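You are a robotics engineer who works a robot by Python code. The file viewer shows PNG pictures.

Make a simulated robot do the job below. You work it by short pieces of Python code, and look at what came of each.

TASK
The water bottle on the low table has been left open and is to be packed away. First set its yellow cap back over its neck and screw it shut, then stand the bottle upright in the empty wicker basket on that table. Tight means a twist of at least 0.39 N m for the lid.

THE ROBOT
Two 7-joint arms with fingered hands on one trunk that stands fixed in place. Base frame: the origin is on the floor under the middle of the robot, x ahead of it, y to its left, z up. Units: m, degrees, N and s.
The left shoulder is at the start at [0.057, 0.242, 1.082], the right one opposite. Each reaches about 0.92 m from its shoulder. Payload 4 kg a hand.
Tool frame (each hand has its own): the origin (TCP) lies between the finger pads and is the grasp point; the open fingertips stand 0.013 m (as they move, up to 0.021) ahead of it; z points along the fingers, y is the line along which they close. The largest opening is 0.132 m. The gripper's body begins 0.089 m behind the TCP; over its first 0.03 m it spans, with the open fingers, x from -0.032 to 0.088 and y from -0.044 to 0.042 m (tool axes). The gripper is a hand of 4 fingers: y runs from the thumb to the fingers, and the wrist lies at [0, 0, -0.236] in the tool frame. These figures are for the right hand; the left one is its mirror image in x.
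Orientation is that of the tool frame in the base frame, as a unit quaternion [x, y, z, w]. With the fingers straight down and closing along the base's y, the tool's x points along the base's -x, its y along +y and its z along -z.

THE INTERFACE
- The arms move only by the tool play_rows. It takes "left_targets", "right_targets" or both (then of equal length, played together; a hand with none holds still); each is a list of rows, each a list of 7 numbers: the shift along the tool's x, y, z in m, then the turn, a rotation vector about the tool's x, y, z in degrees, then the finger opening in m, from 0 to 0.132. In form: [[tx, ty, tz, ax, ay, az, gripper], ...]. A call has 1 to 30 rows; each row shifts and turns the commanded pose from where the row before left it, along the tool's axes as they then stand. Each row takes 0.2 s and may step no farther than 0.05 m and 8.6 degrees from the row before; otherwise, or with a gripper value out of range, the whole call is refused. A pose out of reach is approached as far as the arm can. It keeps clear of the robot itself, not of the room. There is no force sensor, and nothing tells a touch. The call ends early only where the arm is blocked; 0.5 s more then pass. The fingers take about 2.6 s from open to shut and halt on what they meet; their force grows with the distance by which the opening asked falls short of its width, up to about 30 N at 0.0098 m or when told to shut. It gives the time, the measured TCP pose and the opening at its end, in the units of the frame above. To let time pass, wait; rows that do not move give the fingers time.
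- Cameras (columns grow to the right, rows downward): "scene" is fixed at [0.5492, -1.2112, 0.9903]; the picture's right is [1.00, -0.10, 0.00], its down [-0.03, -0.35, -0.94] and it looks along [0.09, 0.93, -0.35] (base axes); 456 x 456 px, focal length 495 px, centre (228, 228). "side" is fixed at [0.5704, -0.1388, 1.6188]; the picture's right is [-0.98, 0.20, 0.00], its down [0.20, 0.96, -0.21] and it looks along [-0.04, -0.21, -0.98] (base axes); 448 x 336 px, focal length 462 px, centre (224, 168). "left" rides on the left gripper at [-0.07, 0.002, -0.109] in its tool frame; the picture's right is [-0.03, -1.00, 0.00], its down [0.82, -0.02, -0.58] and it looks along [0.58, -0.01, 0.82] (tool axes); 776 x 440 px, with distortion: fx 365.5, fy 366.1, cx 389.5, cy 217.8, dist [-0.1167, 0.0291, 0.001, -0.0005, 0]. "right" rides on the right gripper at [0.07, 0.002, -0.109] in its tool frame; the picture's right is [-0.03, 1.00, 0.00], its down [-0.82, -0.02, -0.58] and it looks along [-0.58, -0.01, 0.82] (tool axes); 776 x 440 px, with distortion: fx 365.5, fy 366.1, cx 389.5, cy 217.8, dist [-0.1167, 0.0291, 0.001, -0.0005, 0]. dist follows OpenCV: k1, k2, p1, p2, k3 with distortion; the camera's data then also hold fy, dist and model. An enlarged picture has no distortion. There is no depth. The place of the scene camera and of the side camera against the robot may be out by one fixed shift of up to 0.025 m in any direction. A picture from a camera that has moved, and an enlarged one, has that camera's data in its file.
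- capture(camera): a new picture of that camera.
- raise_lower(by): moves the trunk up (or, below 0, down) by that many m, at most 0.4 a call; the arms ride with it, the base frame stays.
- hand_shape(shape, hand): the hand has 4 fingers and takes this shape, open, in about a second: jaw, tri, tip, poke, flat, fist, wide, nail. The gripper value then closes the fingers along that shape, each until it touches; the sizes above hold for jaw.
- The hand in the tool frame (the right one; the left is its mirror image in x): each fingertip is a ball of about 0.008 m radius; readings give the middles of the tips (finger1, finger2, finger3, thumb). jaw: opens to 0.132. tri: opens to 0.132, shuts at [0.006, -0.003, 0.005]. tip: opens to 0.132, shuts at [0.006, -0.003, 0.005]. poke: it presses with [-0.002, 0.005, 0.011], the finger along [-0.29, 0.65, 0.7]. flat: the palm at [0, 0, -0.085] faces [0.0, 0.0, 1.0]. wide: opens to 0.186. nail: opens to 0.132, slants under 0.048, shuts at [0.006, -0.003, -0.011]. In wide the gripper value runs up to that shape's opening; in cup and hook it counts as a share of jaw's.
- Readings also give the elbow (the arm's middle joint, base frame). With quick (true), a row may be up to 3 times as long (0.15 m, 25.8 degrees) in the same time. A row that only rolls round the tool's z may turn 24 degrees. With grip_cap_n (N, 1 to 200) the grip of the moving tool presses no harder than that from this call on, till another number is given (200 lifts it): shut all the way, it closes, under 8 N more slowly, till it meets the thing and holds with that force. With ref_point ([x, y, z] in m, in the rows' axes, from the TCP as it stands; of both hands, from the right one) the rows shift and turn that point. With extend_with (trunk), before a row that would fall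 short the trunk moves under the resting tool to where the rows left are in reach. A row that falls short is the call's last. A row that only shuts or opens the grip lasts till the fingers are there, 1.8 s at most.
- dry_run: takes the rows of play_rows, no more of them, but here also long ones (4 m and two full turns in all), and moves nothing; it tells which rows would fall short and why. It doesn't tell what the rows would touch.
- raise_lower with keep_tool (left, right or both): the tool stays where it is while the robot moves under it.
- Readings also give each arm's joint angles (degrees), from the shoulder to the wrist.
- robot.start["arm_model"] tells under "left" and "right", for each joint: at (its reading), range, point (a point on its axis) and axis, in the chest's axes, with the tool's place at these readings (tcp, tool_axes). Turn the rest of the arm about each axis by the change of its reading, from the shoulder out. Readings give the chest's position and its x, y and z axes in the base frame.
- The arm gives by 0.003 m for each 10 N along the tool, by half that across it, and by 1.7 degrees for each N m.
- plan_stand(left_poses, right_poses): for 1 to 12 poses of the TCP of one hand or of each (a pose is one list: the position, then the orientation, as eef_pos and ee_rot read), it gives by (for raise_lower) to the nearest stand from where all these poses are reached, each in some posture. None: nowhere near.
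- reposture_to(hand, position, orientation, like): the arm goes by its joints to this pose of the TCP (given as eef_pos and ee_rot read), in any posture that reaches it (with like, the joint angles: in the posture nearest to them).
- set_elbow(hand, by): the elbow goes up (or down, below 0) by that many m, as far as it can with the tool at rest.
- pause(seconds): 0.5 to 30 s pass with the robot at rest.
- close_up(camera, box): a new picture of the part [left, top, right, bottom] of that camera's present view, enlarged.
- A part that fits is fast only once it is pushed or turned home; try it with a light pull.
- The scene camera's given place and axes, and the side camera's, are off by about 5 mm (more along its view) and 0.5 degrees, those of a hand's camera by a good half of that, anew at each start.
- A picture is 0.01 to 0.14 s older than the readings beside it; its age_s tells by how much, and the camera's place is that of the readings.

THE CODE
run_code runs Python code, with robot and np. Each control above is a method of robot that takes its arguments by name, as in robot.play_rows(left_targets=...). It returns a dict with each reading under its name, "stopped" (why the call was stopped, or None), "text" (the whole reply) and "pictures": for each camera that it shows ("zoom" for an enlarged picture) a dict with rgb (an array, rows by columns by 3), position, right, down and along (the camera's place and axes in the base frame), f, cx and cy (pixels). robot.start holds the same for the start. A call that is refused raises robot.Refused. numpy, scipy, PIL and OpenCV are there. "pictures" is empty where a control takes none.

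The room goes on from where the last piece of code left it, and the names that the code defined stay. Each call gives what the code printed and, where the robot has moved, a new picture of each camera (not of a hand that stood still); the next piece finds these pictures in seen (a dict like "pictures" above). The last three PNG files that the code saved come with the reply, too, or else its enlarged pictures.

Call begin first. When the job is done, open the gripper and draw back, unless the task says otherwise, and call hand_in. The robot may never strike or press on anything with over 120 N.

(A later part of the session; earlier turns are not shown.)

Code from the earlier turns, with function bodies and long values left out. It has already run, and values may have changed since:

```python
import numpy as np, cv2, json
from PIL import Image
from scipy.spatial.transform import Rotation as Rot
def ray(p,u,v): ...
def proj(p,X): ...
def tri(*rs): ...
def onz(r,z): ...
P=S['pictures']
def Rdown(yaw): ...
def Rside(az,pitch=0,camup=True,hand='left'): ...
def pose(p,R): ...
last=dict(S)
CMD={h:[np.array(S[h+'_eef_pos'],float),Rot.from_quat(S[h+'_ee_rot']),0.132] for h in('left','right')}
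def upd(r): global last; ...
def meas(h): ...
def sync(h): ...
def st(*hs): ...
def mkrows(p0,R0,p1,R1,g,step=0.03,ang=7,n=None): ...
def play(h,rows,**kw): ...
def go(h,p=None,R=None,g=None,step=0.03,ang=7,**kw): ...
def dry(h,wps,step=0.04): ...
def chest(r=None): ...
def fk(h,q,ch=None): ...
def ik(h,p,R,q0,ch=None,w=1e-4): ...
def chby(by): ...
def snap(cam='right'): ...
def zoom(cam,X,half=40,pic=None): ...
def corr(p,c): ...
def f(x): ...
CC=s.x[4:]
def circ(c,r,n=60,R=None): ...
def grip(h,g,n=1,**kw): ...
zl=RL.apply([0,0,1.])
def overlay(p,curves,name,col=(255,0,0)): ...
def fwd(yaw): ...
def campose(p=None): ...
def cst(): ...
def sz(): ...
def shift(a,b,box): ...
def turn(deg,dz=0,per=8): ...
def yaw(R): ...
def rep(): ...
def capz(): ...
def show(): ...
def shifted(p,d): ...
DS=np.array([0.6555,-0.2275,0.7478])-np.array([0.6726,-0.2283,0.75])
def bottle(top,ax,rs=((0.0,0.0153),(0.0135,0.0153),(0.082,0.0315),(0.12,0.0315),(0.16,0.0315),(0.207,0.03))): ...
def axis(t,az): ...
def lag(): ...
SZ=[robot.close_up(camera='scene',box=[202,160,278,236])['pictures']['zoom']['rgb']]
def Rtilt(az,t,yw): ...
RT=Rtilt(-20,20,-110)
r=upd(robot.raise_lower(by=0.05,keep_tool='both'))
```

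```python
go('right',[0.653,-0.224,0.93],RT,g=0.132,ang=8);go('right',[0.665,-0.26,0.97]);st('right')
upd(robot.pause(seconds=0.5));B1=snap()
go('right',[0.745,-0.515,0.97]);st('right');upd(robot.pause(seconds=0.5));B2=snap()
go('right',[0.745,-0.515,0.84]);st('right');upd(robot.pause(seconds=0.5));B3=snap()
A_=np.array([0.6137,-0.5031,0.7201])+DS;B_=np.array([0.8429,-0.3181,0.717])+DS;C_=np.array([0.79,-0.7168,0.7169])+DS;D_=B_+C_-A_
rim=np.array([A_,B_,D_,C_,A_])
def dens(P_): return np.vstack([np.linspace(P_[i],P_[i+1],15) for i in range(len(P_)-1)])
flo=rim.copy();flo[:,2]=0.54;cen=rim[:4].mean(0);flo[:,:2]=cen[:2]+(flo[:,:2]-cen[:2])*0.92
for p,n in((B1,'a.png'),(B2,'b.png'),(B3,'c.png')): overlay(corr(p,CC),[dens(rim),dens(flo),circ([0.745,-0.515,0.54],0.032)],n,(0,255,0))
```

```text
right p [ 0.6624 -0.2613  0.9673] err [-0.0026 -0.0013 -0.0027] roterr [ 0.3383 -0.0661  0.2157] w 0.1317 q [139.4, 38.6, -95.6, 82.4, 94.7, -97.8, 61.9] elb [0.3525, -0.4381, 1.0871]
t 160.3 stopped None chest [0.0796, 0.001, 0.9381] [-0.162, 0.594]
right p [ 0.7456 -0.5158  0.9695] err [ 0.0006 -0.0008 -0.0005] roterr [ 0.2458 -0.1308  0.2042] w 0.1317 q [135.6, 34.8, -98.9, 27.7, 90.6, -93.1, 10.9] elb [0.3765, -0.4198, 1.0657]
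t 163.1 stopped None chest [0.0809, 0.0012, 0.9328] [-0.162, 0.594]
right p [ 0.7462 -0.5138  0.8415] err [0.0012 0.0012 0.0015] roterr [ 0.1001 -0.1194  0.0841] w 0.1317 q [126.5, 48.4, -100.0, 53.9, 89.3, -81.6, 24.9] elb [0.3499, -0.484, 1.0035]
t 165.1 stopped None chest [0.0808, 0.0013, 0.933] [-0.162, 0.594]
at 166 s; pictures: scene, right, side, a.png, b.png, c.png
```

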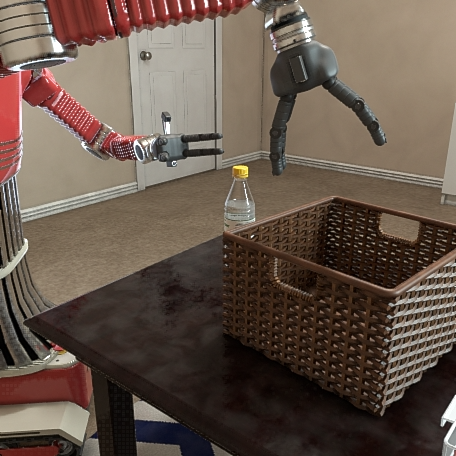

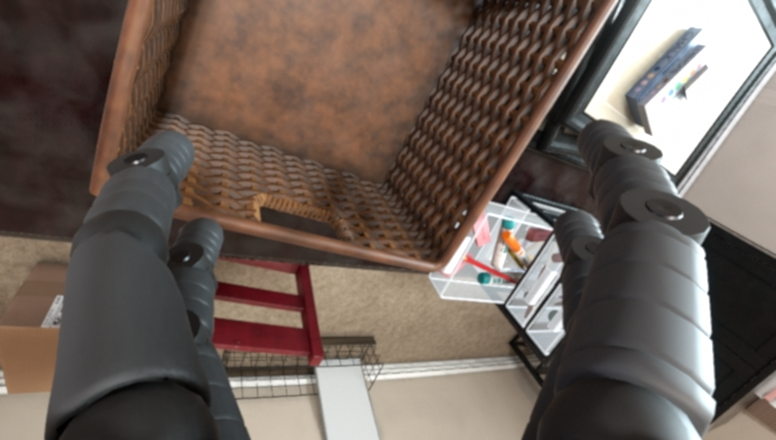

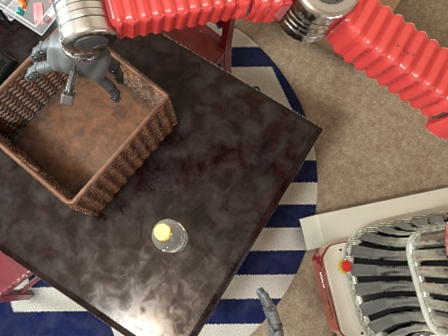

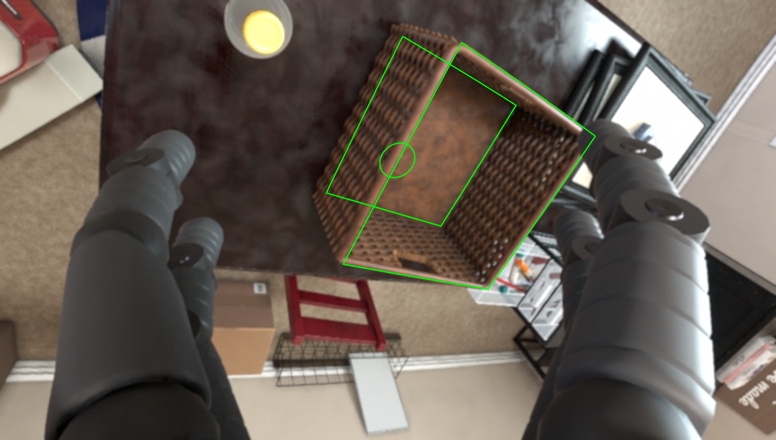

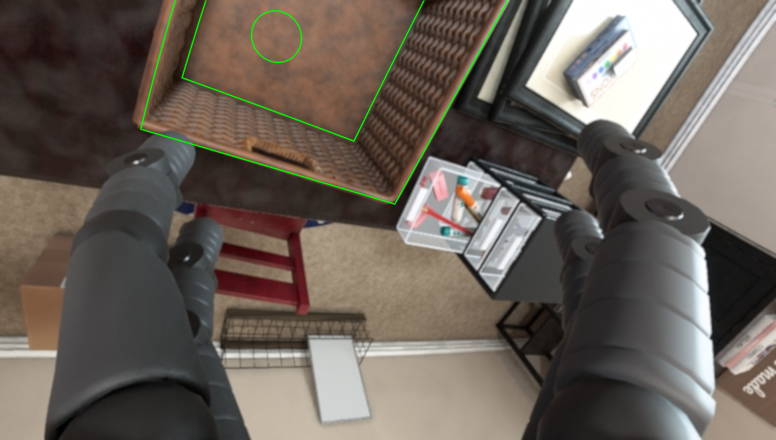

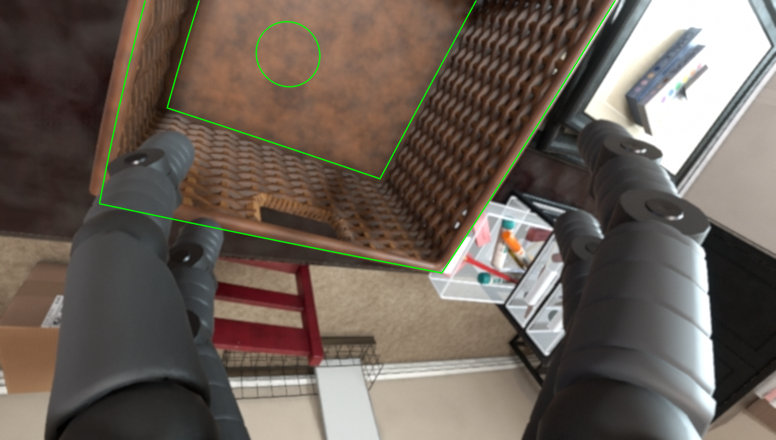

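```python
def ortho(p,z,c=(0.80,-0.56),h=0.055,n=110):
    g=np.linspace(-h,h,n);X,Y=np.meshgrid(g+c[0],g+c[1]);uv=proj(p,np.stack([X,Y,0*X+z],-1)).astype(np.float32)
    im=cv2.remap(cv2.cvtColor(p['rgb'],cv2.COLOR_RGB2GRAY).astype(np.float32),uv[...,0],uv[...,1],cv2.INTER_LINEAR)
    return cv2.GaussianBlur(im,(0,0),1.5)-cv2.GaussianBlur(im,(0,0),10)
for z in np.arange(0.528,0.562,0.003):
    o=[ortho(corr(p,CC),z).ravel() for p in(B1,B2,B3)];print(round(z,3),np.corrcoef(o)[[0,0,1],[1,2,2]])
print(tri(ray(corr(B3,CC),386,181),ray(corr(B2,CC),356,142),ray(corr(B1,CC),441,227)))
go('right',[0.70,-0.37,0.86],g=0.05);go('right',[0.652,-0.222,0.84]);go('right',[0.652,-0.222,0.80]);upd(robot.pause(seconds=0.5));st('right')
K1=zoom('right',[0.652,-0.222,0.75],60)
b=robot.close_up(camera='left',box=[300,80,480,182])['pictures']['zoom']
```

```text
0.528 [0.0892 0.4266 0.3029]
0.531 [0.1497 0.5541 0.3167]
0.534 [0.2126 0.6598 0.3321]
0.537 [0.2733 0.738  0.3489]
0.54 [0.3257 0.7835 0.3675]
0.543 [0.3664 0.7929 0.3859]
0.546 [0.386  0.7577 0.4038]
0.549 [0.369  0.6776 0.4206]
0.552 [0.3179 0.5678 0.4348]
0.555 [0.2502 0.4523 0.4461]
0.558 [0.1798 0.3424 0.4542]
0.561 [0.1136 0.2425 0.4576]
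(array([ 0.7785, -0.7078,  0.5372]), [0.003722215436641489, 0.0019144468542540967, 0.002579236995917877])
right p [ 0.6534 -0.2247  0.8014] err [ 0.0014 -0.0027  0.0014] roterr [ 0.1811 -0.0384  0.1879] w 0.0502 q [129.5, 41.2, -102.8, 99.1, 86.2, -84.0, 77.2] elb [0.3735, -0.4523, 1.0214]
t 170.3 stopped None chest [0.0816, 0.002, 0.9319] [-0.162, 0.594]
at 170 s; pictures: scene, right, side, 365_zoom.png, 366_zoom.png
```

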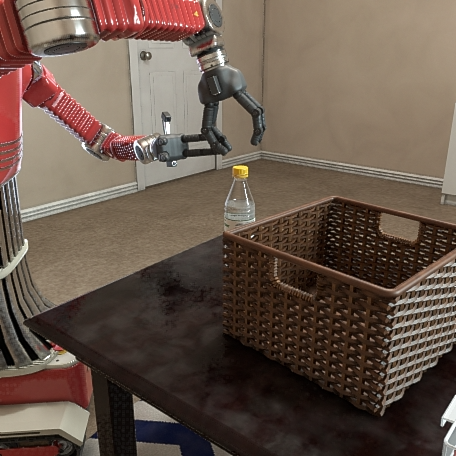

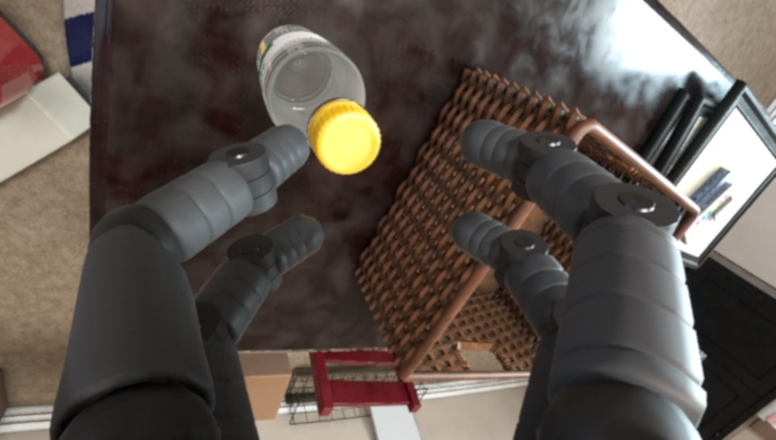

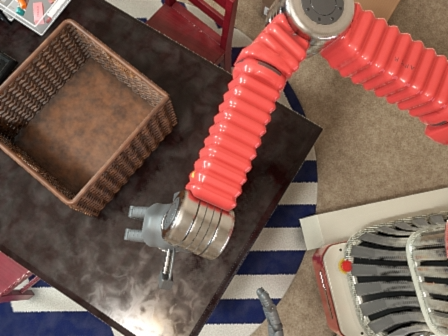

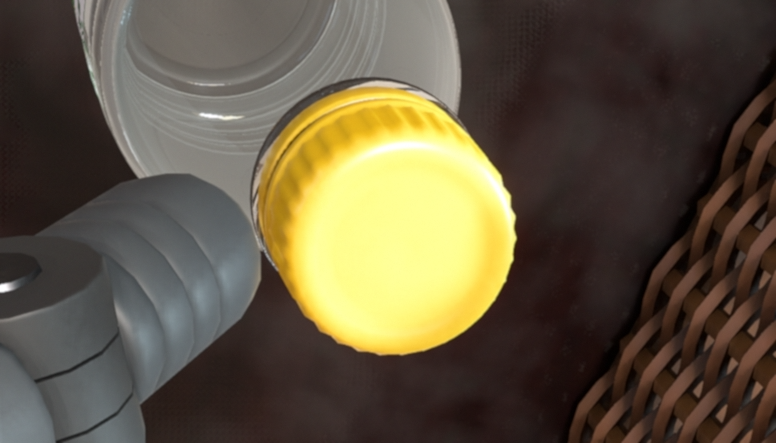

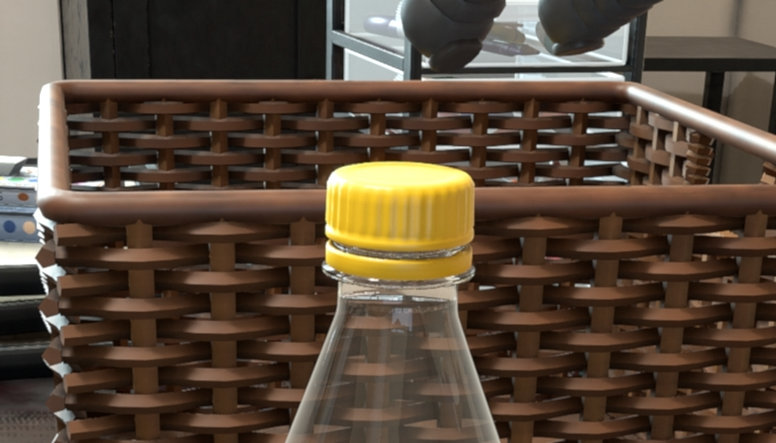

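```python
capP=onz(ray(corr(K1,CC),395,243),0.7505);print(capP,tri(ray(corr(K1,CC),395,243),ray(b,400,178)))
zt=RT.apply([0,0,1.])
G=np.r_[capP[:2],0.744]-0.004*zt;print(G)
go('right',G-0.025*zt,g=0.04,step=0.01)
go('right',G+[0,0.0008,0.0005],step=0.006);upd(robot.pause(seconds=0.5));st('right');cst()
z=robot.close_up(camera='right',box=[240,100,530,265])
z=robot.close_up(camera='scene',box=[202,130,278,206])
b=robot.close_up(camera='left',box=[300,80,480,182])['pictures']['zoom']
```

```text
[ 0.6515 -0.2252  0.7505] (array([ 0.6532, -0.2231,  0.7523]), [0.0021261432043508705, 0.0021261432043508444])
[ 0.6502 -0.2247  0.7478]
right p [ 0.6528 -0.2257  0.7466] err [ 0.0026 -0.0018 -0.0017] roterr [0.2089 0.1188 0.1831] w 0.0391 q [123.3, 41.7, -104.5, 100.8, 80.6, -79.6, 79.9] elb [0.3753, -0.453, 0.9994]
t 173.2 stopped None chest [0.0793, 0.0006, 0.9392] [-0.162, 0.594]
cam-based p [ 0.6512 -0.2256  0.7466] err [ 0.0009 -0.0016 -0.0016] rot [ 0.1231 -0.0781 -0.0786]
at 173 s; pictures: scene, right, side, 372_zoom.png, 373_zoom.png, 374_zoom.png
```

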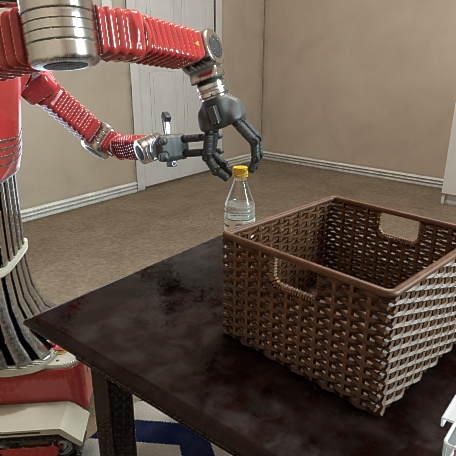

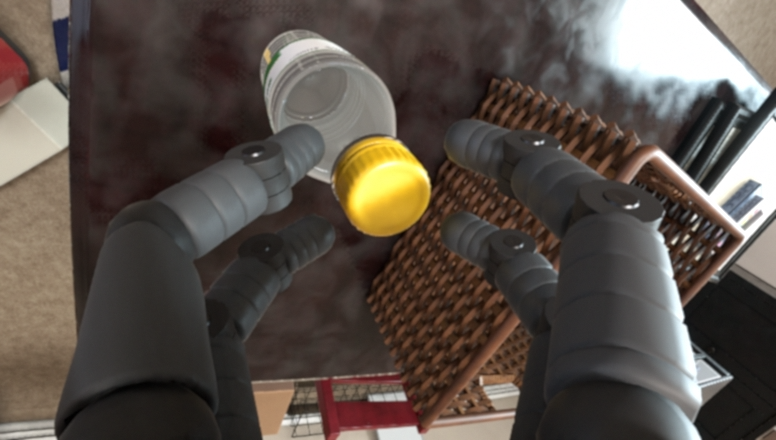

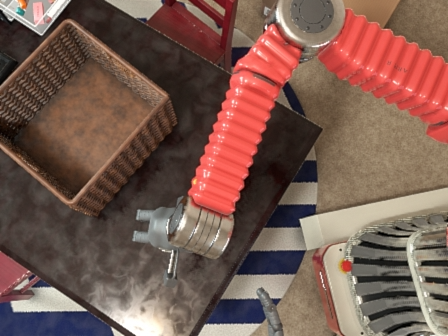

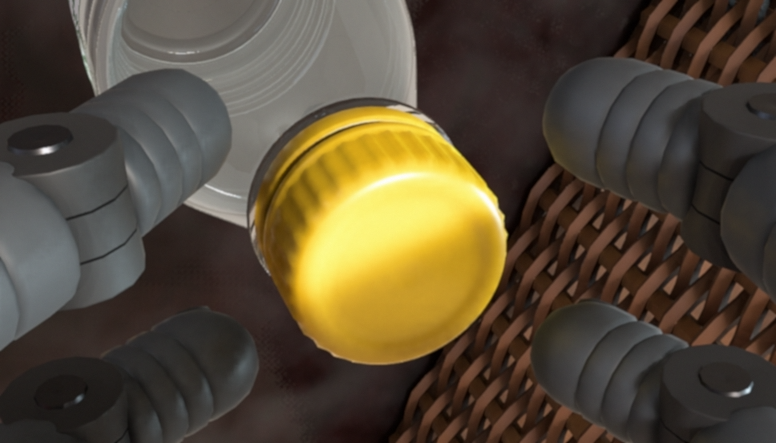

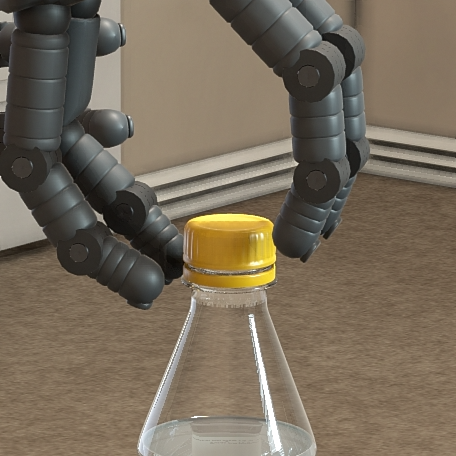

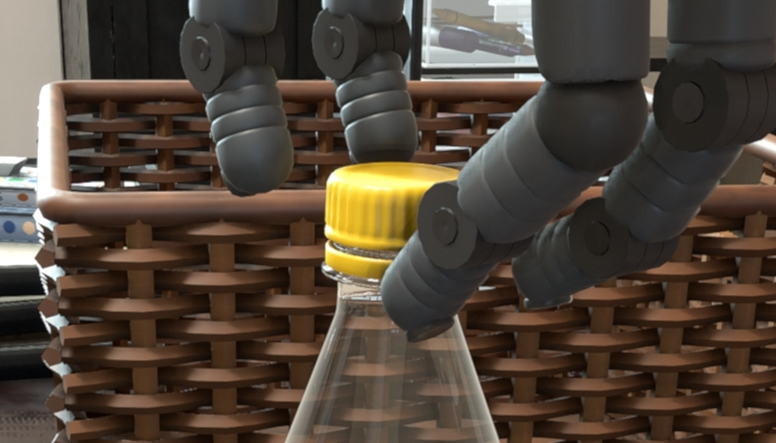

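```python
go('right',CMD['right'][0]+[-0.001,0.0014,0.0005]);upd(robot.pause(seconds=0.5));cst()
grip('right',0.022,2)
grip('right',0.0,4,grip_cap_n=5);print(last['right_gripper_width'],last['right_fingertips'])
grip('right',0.0,6,grip_cap_n=13);print(last['right_gripper_width'],last['right_fingertips'])
SZ=[robot.close_up(camera='scene',box=[180,130,300,250])['pictures']['zoom']['rgb']];cst();GP=campose()[0];GC=CMD['right'][0].copy()
go('right',CMD['right'][0]+[0,0,0.015],step=0.003);upd(robot.pause(seconds=1));st('right');cst();print(last['right_fingertips'])
SZ.append(robot.close_up(camera='scene',box=[180,130,300,250])['pictures']['zoom']['rgb']);C1=capz()
upd(robot.pause(seconds=3));print(last['right_fingertips'])
SZ.append(robot.close_up(camera='scene',box=[180,130,300,250])['pictures']['zoom']['rgb']);C2=capz()
print('creep',shift(SZ[1],SZ[2],(170,300,280,370)))
Image.fromarray(np.hstack(SZ)).save('a.png');Image.fromarray(np.hstack([C1,C2])).save('b.png')
Image.fromarray(snap('left')['rgb']).save('c.png')
```

```text
cam-based p [ 0.6502 -0.2247  0.7473] err [ 0.0009 -0.0021 -0.0015] rot [ 0.0688 -0.0578 -0.1068]
0.0079 [[0.018, 0.0153, 0.0051], [-0.0177, 0.0115, 0.0063], [-0.0179, -0.0102, 0.0053], [0.0193, -0.0116, 0.005]]
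0.0071 [[0.0179, 0.013, 0.005], [-0.0179, 0.0075, 0.0043], [-0.0182, -0.0068, 0.0046], [0.0206, -0.0101, 0.0053]]
cam-based p [ 0.6511 -0.2245  0.7464] err [ 0.0019 -0.0019 -0.0023] rot [0.1087 0.0896 0.0224]
right p [ 0.6521 -0.2257  0.7631] err [ 0.0029 -0.0032 -0.0007] roterr [0.1603 0.2225 0.102 ] w 0.006 q [124.4, 41.7, -103.4, 100.6, 82.0, -81.3, 79.2] elb [0.3747, -0.4539, 1.0061]
t 181.0 stopped None chest [0.0796, 0.0005, 0.9392] [-0.162, 0.594]
cam-based p [ 0.6494 -0.2258  0.7624] err [ 0.0002 -0.0032 -0.0014] rot [ 0.0651  0.1003 -0.0355]
[[0.0177, 0.0122, 0.0047], [-0.0176, 0.0049, 0.0032], [-0.019, -0.0052, 0.0021], [0.0196, -0.0094, 0.0046]]
[[0.0177, 0.0122, 0.0047], [-0.0176, 0.0049, 0.0032], [-0.019, -0.0052, 0.0021], [0.0196, -0.0094, 0.0046]]
creep (array([-0.06,  0.56]), 0.92)
at 184 s; pictures: scene, right, side, a.png, b.png, c.png
```

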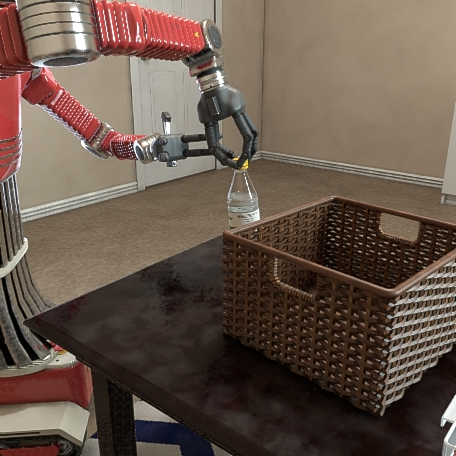

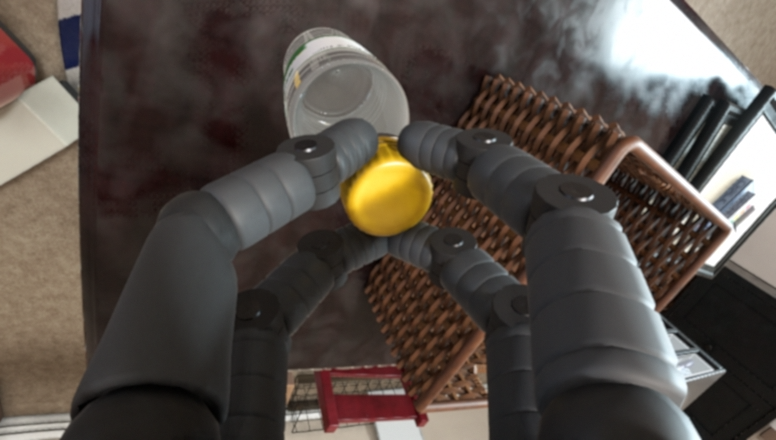

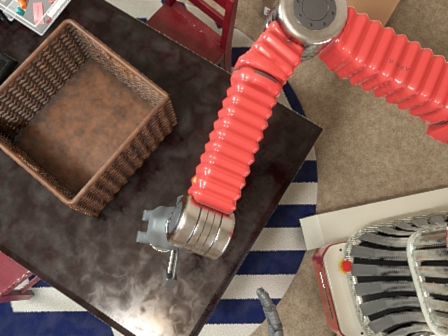

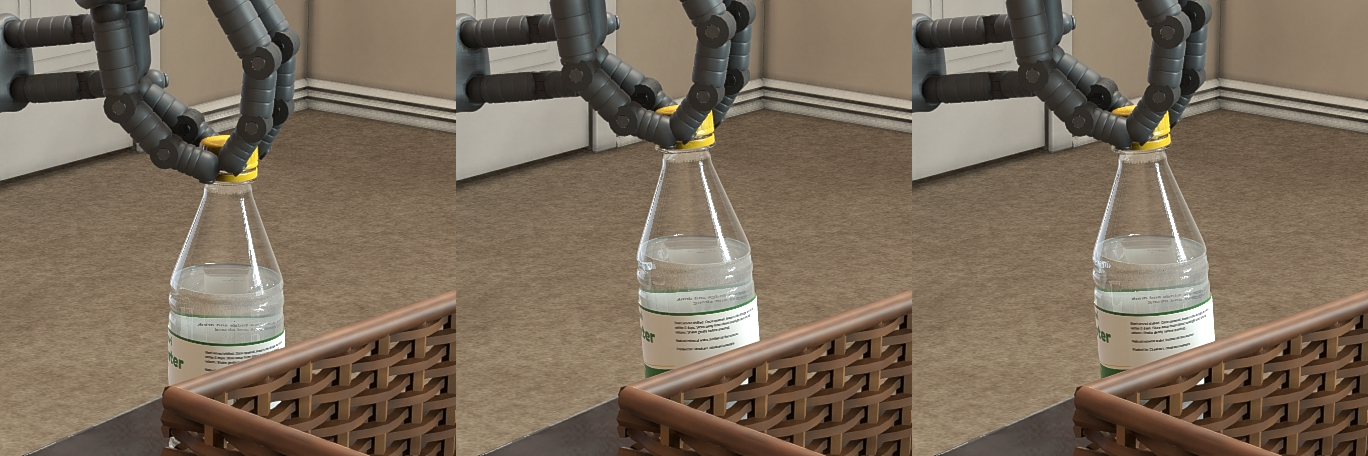

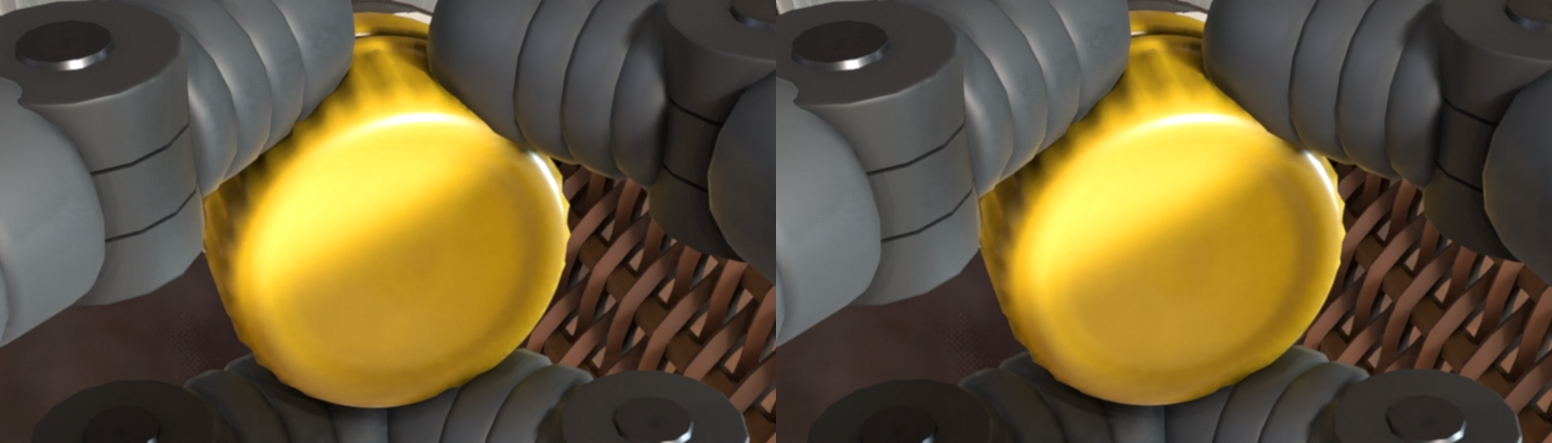

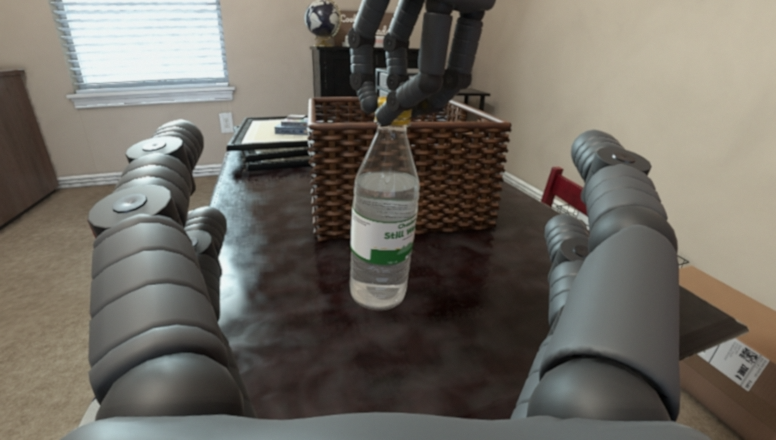

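```python
def smooth(h,p,R=None,vmax=0.012):
    p0,R0,g=CMD[h];R=R0 if R is None else R;d=np.array(p,float)-p0;rv=(R0.inv()*R).as_rotvec(degrees=True)
    n=int(np.clip(np.ceil(max(np.linalg.norm(d)/vmax,np.linalg.norm(rv)/1.5)*1.5),3,30))
    s=np.linspace(0,1,n+1);s=s*s*(3-2*s);rows=[];Rc=R0
    for ds in np.diff(s):
        rows.append([float(a) for a in Rc.inv().apply(d*ds)]+[float(a) for a in rv*ds]+[float(g)]);Rc=Rc*Rot.from_rotvec(rv*ds,degrees=True)
    return play(h,rows)
smooth('right',[0.655,-0.24,0.97]);upd(robot.pause(seconds=0.5));st('right');print(last['right_fingertips'])
C3=capz();Image.fromarray(np.hstack([C2,C3])).save('b.png')
```

```text
right p [ 0.6562 -0.2419  0.9704] err [ 0.0012 -0.0019  0.0004] roterr [0.1603 0.2225 0.102 ] w 0.0064 q [141.2, 36.9, -96.0, 83.5, 96.2, -98.4, 64.7] elb [0.3587, -0.4314, 1.0883]
t 190.5 stopped None chest [0.081, -0.0, 0.9346] [-0.162, 0.594]
[[0.0181, 0.0122, 0.0044], [-0.0176, 0.0049, 0.0032], [-0.0177, -0.0044, 0.0024], [0.0199, -0.0091, 0.004]]
at 190 s; pictures: scene, right, side, b.png
```

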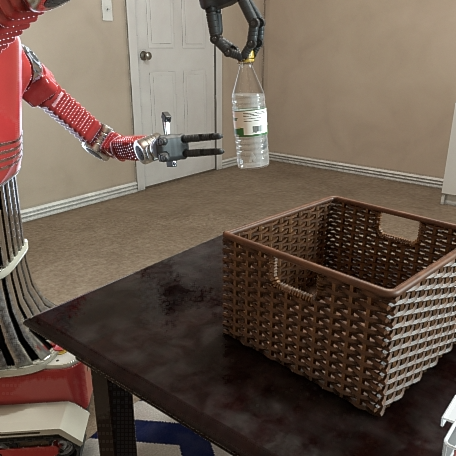

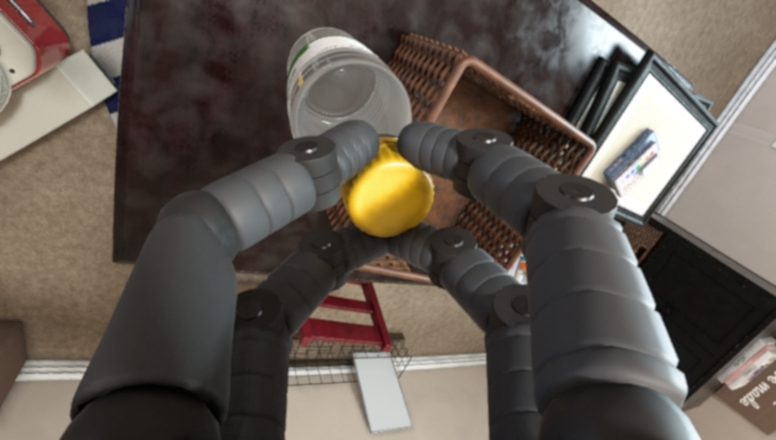

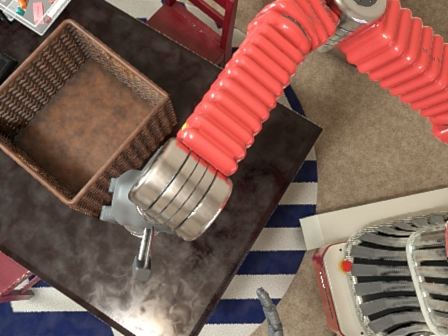

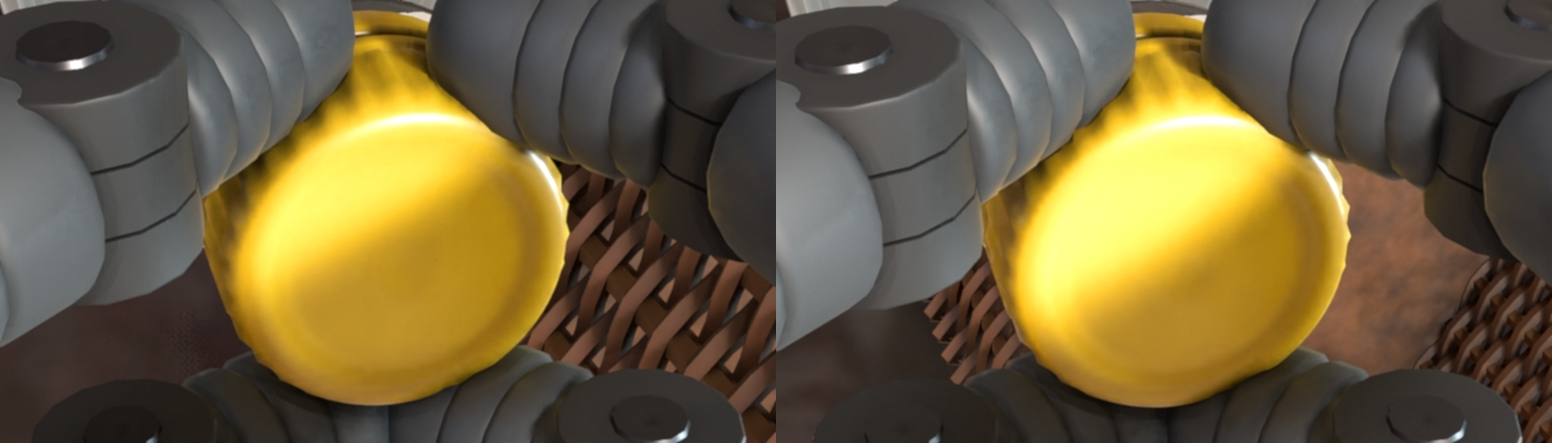

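```python
r=smooth('right',[0.742,-0.513,0.97],vmax=0.014);upd(robot.pause(seconds=1));st('right');print(last['right_fingertips'])
a=robot.close_up(camera='scene',box=[220,50,400,230])['pictures']['zoom']
pl=snap('left')
top=campose()[0]+[0.001,0,0.003]
overlay(shifted(a,DS),bottle(top,[0,0,1]),'a.png');overlay(pl,bottle(top,[0,0,1]),'b.png')
```

```text
right p [ 0.7443 -0.5167  0.9688] err [ 0.0023 -0.0037 -0.0012] roterr [0.1603 0.2225 0.102 ] w 0.006 q [134.9, 35.7, -96.6, 29.6, 88.4, -93.8, 12.2] elb [0.378, -0.4236, 1.0669]
t 198.1 stopped None chest [0.0819, 0.0025, 0.9362] [-0.162, 0.594]
[[0.0181, 0.0122, 0.0044], [-0.0176, 0.0049, 0.0032], [-0.0177, -0.0044, 0.0024], [0.0199, -0.0091, 0.004]]
at 198 s; pictures: scene, right, side, a.png, b.png
```

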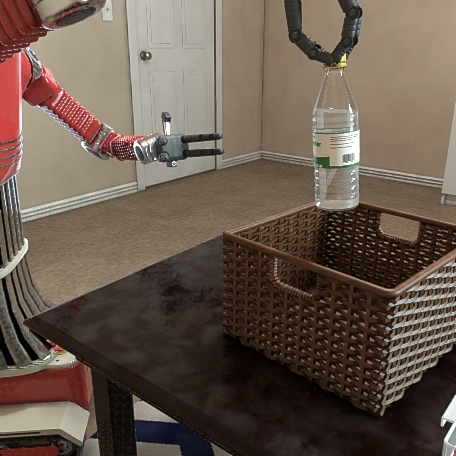

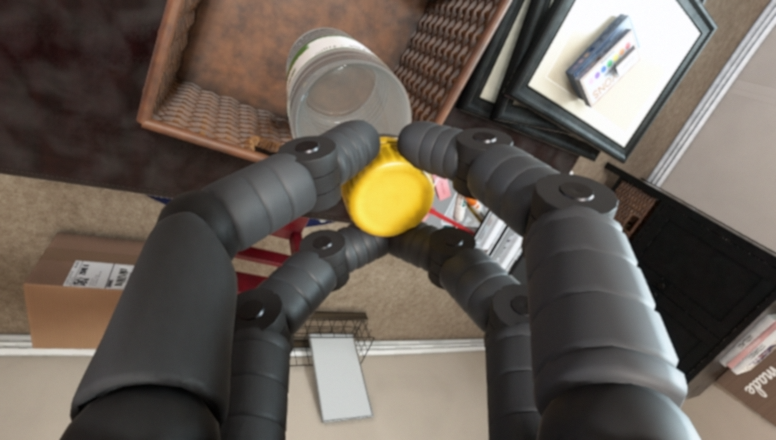

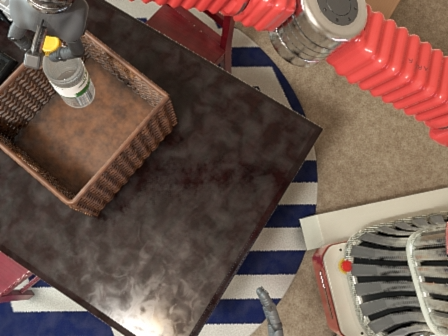

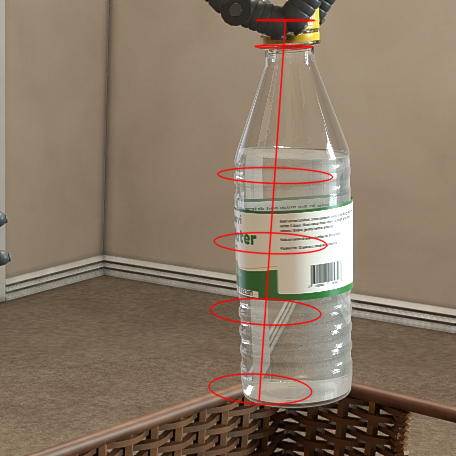

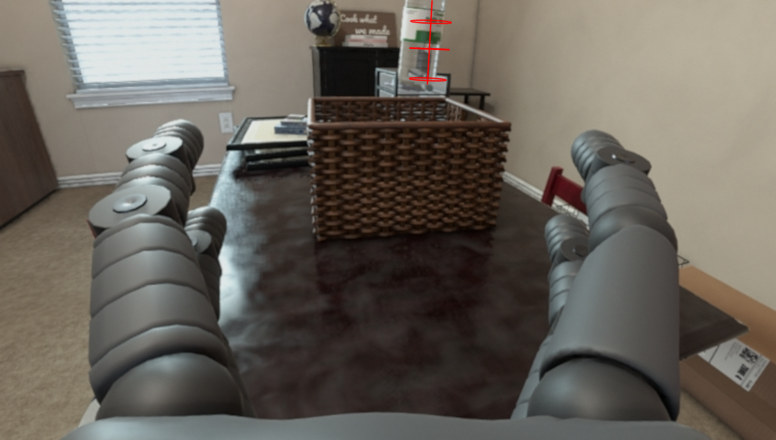

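```python
r=smooth('right',[0.742,-0.513,0.88])
RT2=Rtilt(-20,15,-110)
r=smooth('right',[0.745,-0.513,0.785],RT2);upd(robot.pause(seconds=1));st('right');print(last['right_fingertips'])
a=robot.close_up(camera='scene',box=[250,160,400,310])['pictures']['zoom']
top=campose()[0]+[0.003,0,0.003]
overlay(shifted(a,DS),bottle(top,[0,0,1]),'a.png')
pr=snap();overlay(corr(pr,CC),bottle(top-[0.002,0,0],[0,0,1]),'b.png')
b=robot.close_up(camera='side',box=[20,30,170,160])['pictures']['zoom'];overlay(shifted(b,DS),bottle(top,[0,0,1]),'c.png')
```

```text
right p [ 0.7468 -0.5156  0.7844] err [ 0.0018 -0.0026 -0.0006] roterr [-0.0226 -0.1853 -0.0483] w 0.0061 q [121.9, 45.9, -102.7, 48.5, 93.3, -79.9, 22.2] elb [0.36, -0.4748, 0.9853]
t 204.9 stopped None chest [0.0802, 0.001, 0.9352] [-0.162, 0.594]
[[0.0181, 0.0122, 0.0044], [-0.0179, 0.0038, 0.0033], [-0.0177, -0.0044, 0.0024], [0.0199, -0.0091, 0.004]]
at 205 s; pictures: scene, right, side, a.png, b.png, c.png
```

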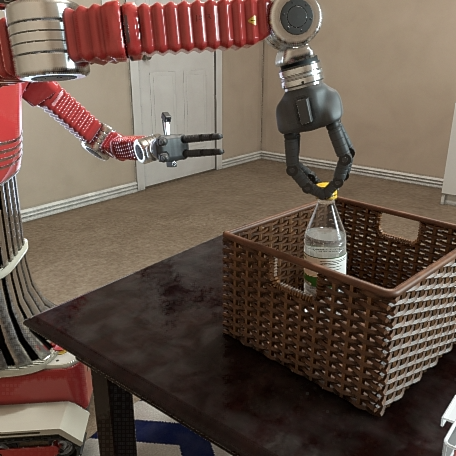

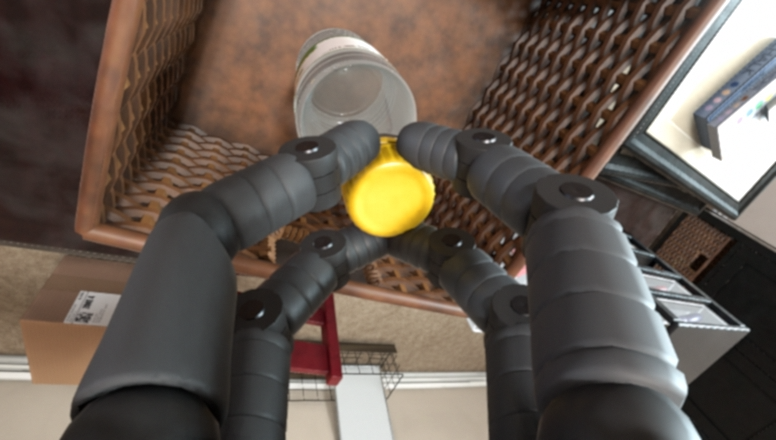

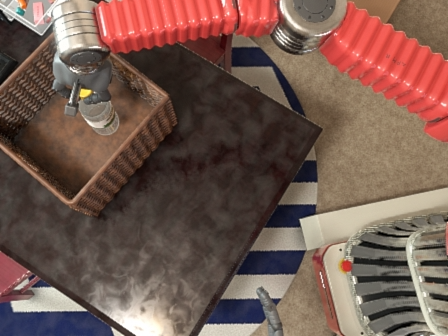

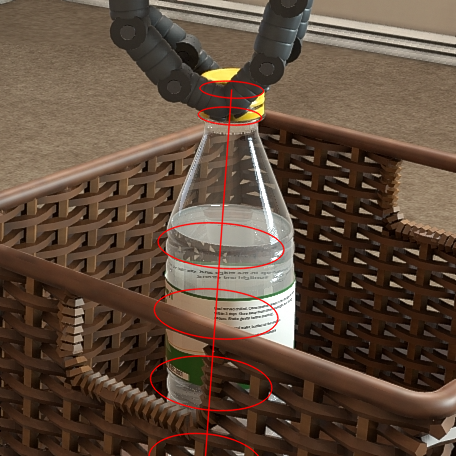

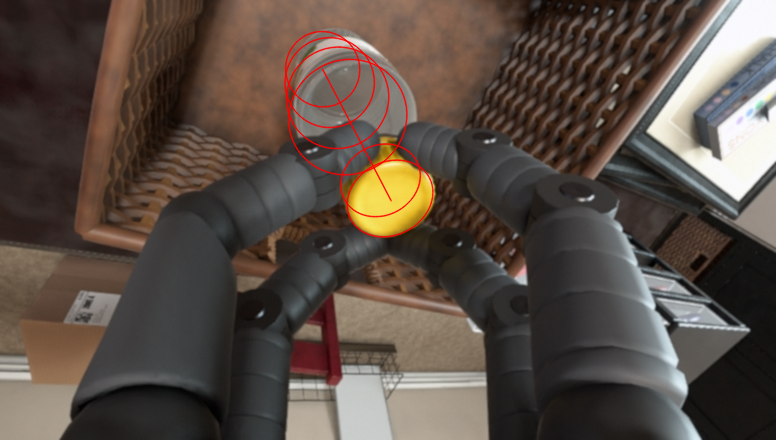

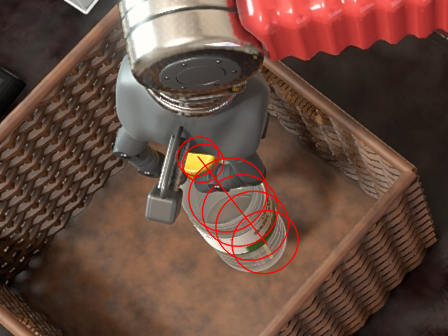

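```python
RT3=Rtilt(-20,10,-110)
r=smooth('right',[0.742,-0.513,0.765],RT3,vmax=0.005);upd(robot.pause(seconds=1));st('right')
def bz(): return robot.close_up(camera='scene',box=[275,180,375,280])['pictures']['zoom']['rgb']
J0=bz();SZ=[J0];R0_=snap()['rgb']
for z in(0.761,0.758,0.756,0.754):
    go('right',[0.742,-0.513,z],step=0.0015);upd(robot.pause(seconds=0.7));J=bz()
    print(z,'hand z',meas('right')[0][2],campose()[0][2].round(4),'cap',shift(J0,J,(195,60,270,130)),'finger',shift(J0,J,(110,30,180,100)))
SZ.append(J);Image.fromarray(np.hstack(SZ)).save('a.png')
```

```text
right p [ 0.7447 -0.5147  0.7649] err [ 0.0027 -0.0017 -0.0001] roterr [-0.1196  0.0495 -0.0461] w 0.0063 q [118.9, 41.2, -101.8, 38.6, 95.7, -83.7, 17.0] elb [0.3815, -0.4511, 0.9756]
t 207.9 stopped None chest [0.0802, 0.001, 0.9352] [-0.162, 0.594]
0.761 hand z 0.7596 0.7585 cap (array([-1.19, 16.81]), 0.99) finger (array([-1.19, 16.94]), 0.97)
0.758 hand z 0.7574 0.7543 cap (array([-0.44, 23.69]), 0.98) finger (array([-0.31, 23.81]), 0.97)
0.756 hand z 0.7552 0.7544 cap (array([ 1.56, 25.31]), 0.84) finger (array([-4.81, 25.31]), 0.68)
0.754 hand z 0.753 0.7508 cap (array([ 4.56, 25.31]), 0.68) finger (array([-12.81,  25.31]), 0.54)
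at 214 s; pictures: scene, right, side, a.png
```

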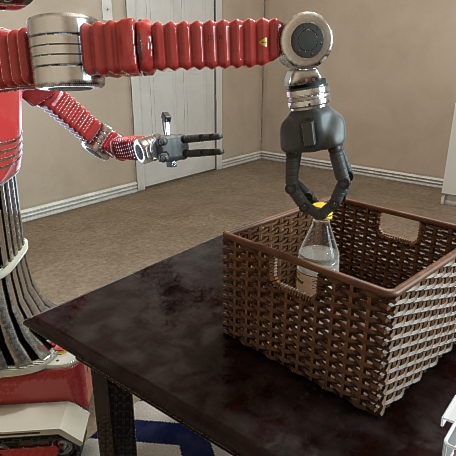

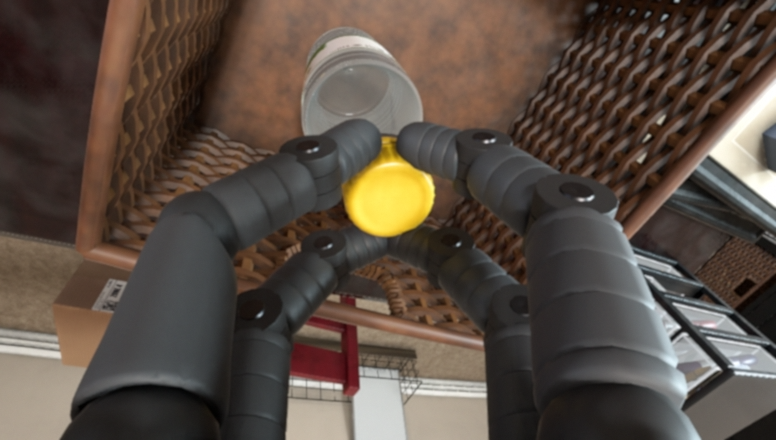

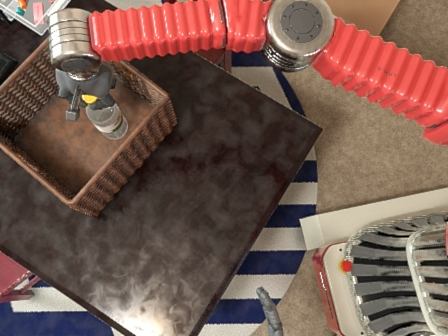

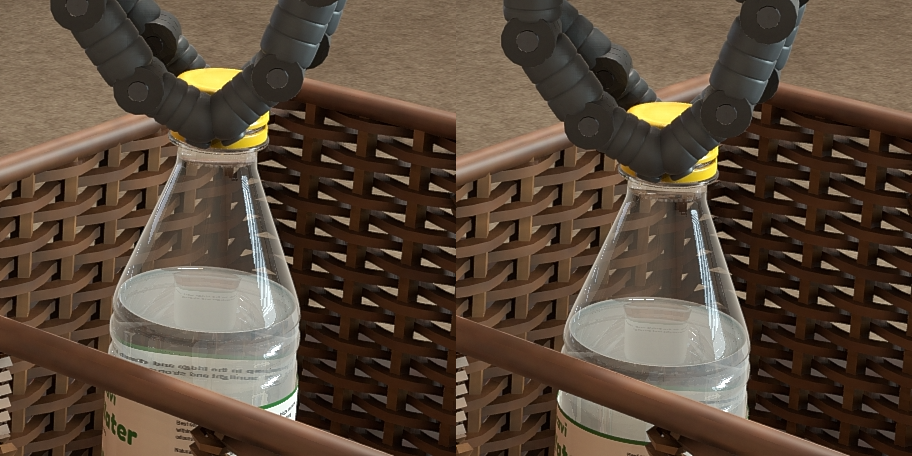

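```python
J0=bz();prev=0;z=0.754
for k in range(6):
    z-=0.0015
    go('right',[0.742,-0.513,z],step=0.0015);upd(robot.pause(seconds=0.7));J=bz()
    s_=shift(J0,J,(160,150,280,220));f_=shift(J0,J,(100,70,170,150))
    print(round(z,4),'hand z',meas('right')[0][2],campose()[0][2].round(4),'neck',s_,'finger',f_)
    d=s_[0][1]-prev;prev=s_[0][1]
    if d<1.2:break
Image.fromarray(np.hstack([J0,J])).save('a.png')
```

```text
0.7525 hand z 0.7526 0.7505 neck (array([1.06, 1.56]), 0.91) finger (array([0.69, 1.81]), 0.97)
0.751 hand z 0.7523 0.7501 neck (array([0.94, 1.31]), 0.9) finger (array([0.56, 2.69]), 0.95)
at 217 s; pictures: scene, side, a.png
```

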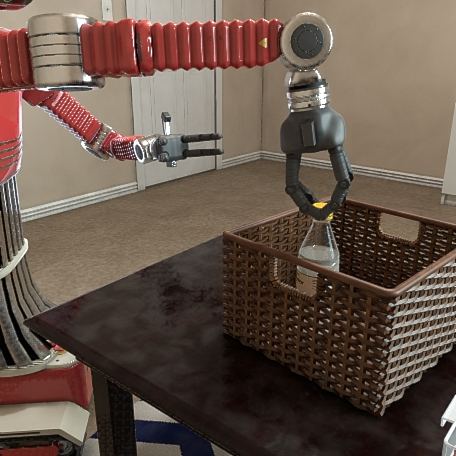

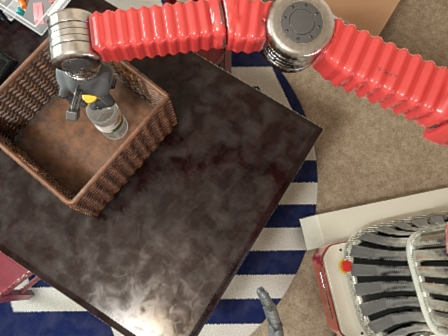

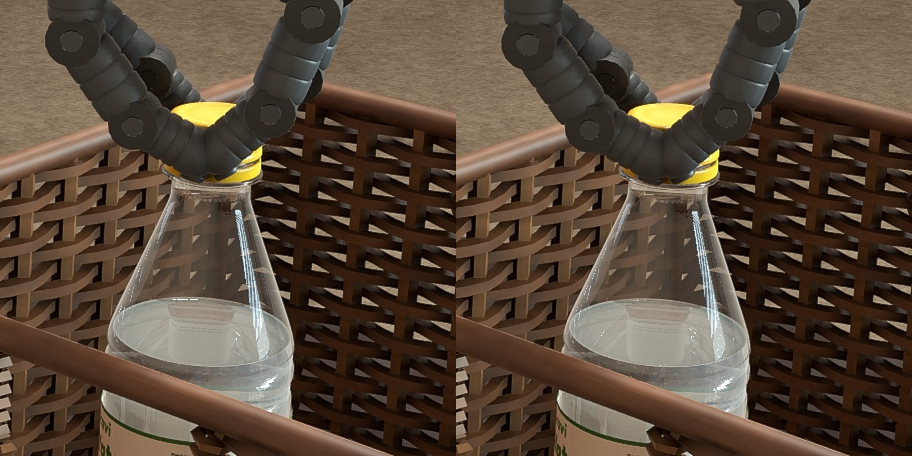

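```python
go('right',[0.742,-0.513,0.752])
SZ=[]
for g in(0.012,0.022,0.05):
    grip('right',g,2);SZ.append(bz());print(g,last['right_gripper_width'],last['right_fingertips'])
Image.fromarray(np.hstack(SZ)).save('a.png')
go('right',[0.740,-0.512,0.80],step=0.01);upd(robot.pause(seconds=1));st('right')
```

```text
0.012 0.0118 [[0.0179, 0.0147, 0.0046], [-0.0186, 0.0056, 0.0019], [-0.018, -0.0059, 0.0031], [0.0206, -0.0104, 0.0043]]
0.022 0.0227 [[0.0177, 0.021, 0.0062], [-0.0178, 0.0208, 0.004], [-0.018, -0.0186, 0.005], [0.0175, -0.0198, 0.0055]]
0.05 0.0496 [[0.0175, 0.0329, 0.0044], [-0.0185, 0.0334, 0.0051], [-0.0176, -0.0327, 0.0056], [0.0178, -0.0333, 0.0044]]
right p [ 0.7424 -0.5134  0.7987] err [ 0.0024 -0.0014 -0.0013] roterr [-0.0541 -0.044  -0.0379] w 0.0496 q [121.3, 40.5, -99.9, 37.4, 94.2, -87.4, 16.4] elb [0.3838, -0.4487, 0.9893]
t 223.2 stopped None chest [0.0794, 0.0012, 0.9339] [-0.162, 0.594]
at 223 s; pictures: scene, right, side, a.png
```

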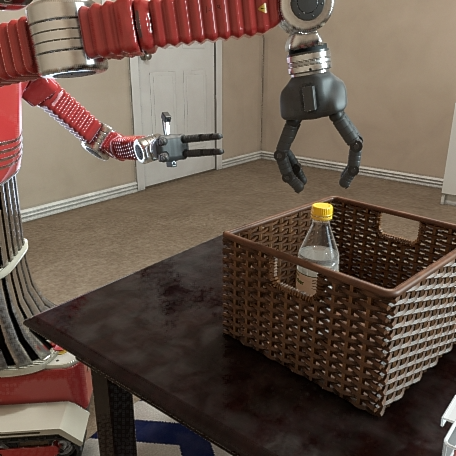

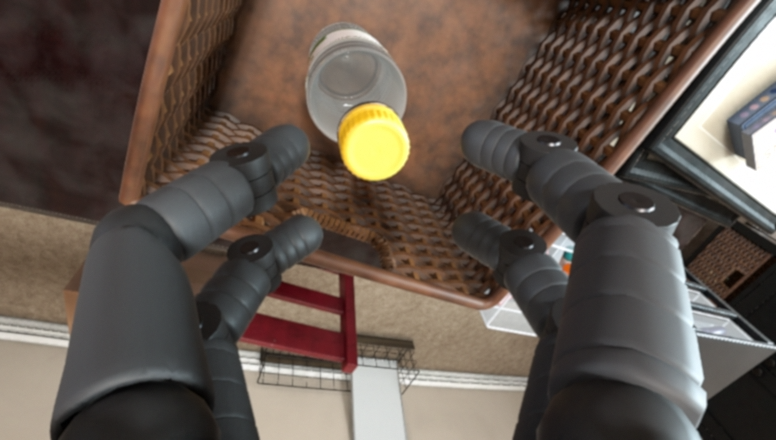

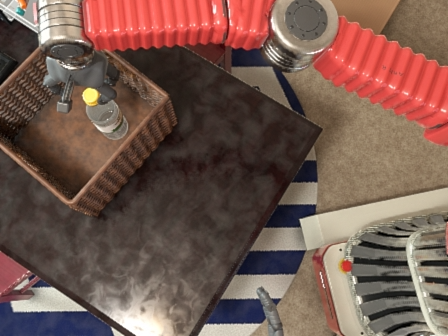

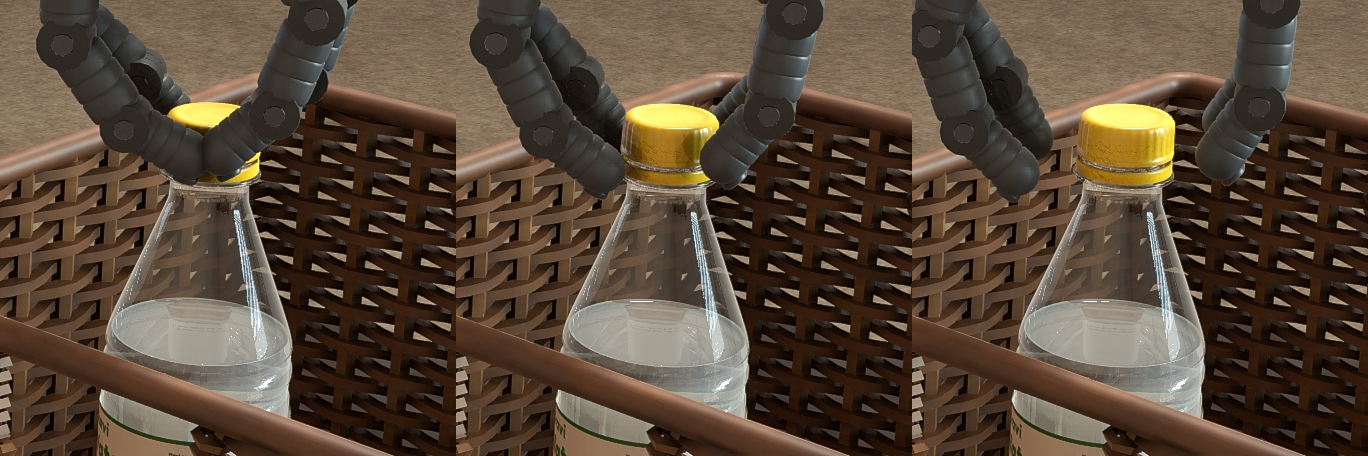

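```python
go('right',[0.73,-0.505,0.87],g=0.132,step=0.02);go('right',[0.52,-0.33,0.88]);upd(robot.pause(seconds=3));st()
a=robot.close_up(camera='scene',box=[250,160,400,310])['pictures']['zoom']
b=robot.close_up(camera='side',box=[20,30,170,160])['pictures']['zoom']
sc=snap('scene')['rgb'];sd=snap('side')['rgb']
print('basket shift px',shift(P['scene']['rgb'],sc,(330,290,420,400)),shift(P['side']['rgb'],sd,(50,160,130,220)))
cv2.setNumThreads(1)
Image.fromarray(np.hstack([P['scene']['rgb'],sc])).save('a.png');Image.fromarray(a['rgb']).save('b.png');Image.fromarray(b['rgb']).save('c.png')
```

```text
left p [ 0.5599 -0.0394  0.7589] err [-0.0001  0.0006 -0.0011] roterr [-0.0134  0.0809  0.1633] w 0.1319 q [51.9, 38.3, -58.2, 115.8, 39.4, 1.4, 99.0] elb [0.2771, 0.4383, 0.69]
right p [ 0.5234 -0.3327  0.8797] err [ 0.0034 -0.0027 -0.0003] roterr [ 0.0991 -0.0638  0.0695] w 0.1314 q [140.9, 62.7, -97.7, 111.5, 102.1, -100.6, 68.4] elb [0.2645, -0.5435, 1.025]
t 230.1 stopped None chest [0.0822, 0.0012, 0.9322] [-0.162, 0.594]
basket shift px (array([ 0.06, -0.06]), 1.0) (array([ 0.06, -0.06]), 1.0)
at 230 s; pictures: scene, right, side, a.png, b.png, c.png
```

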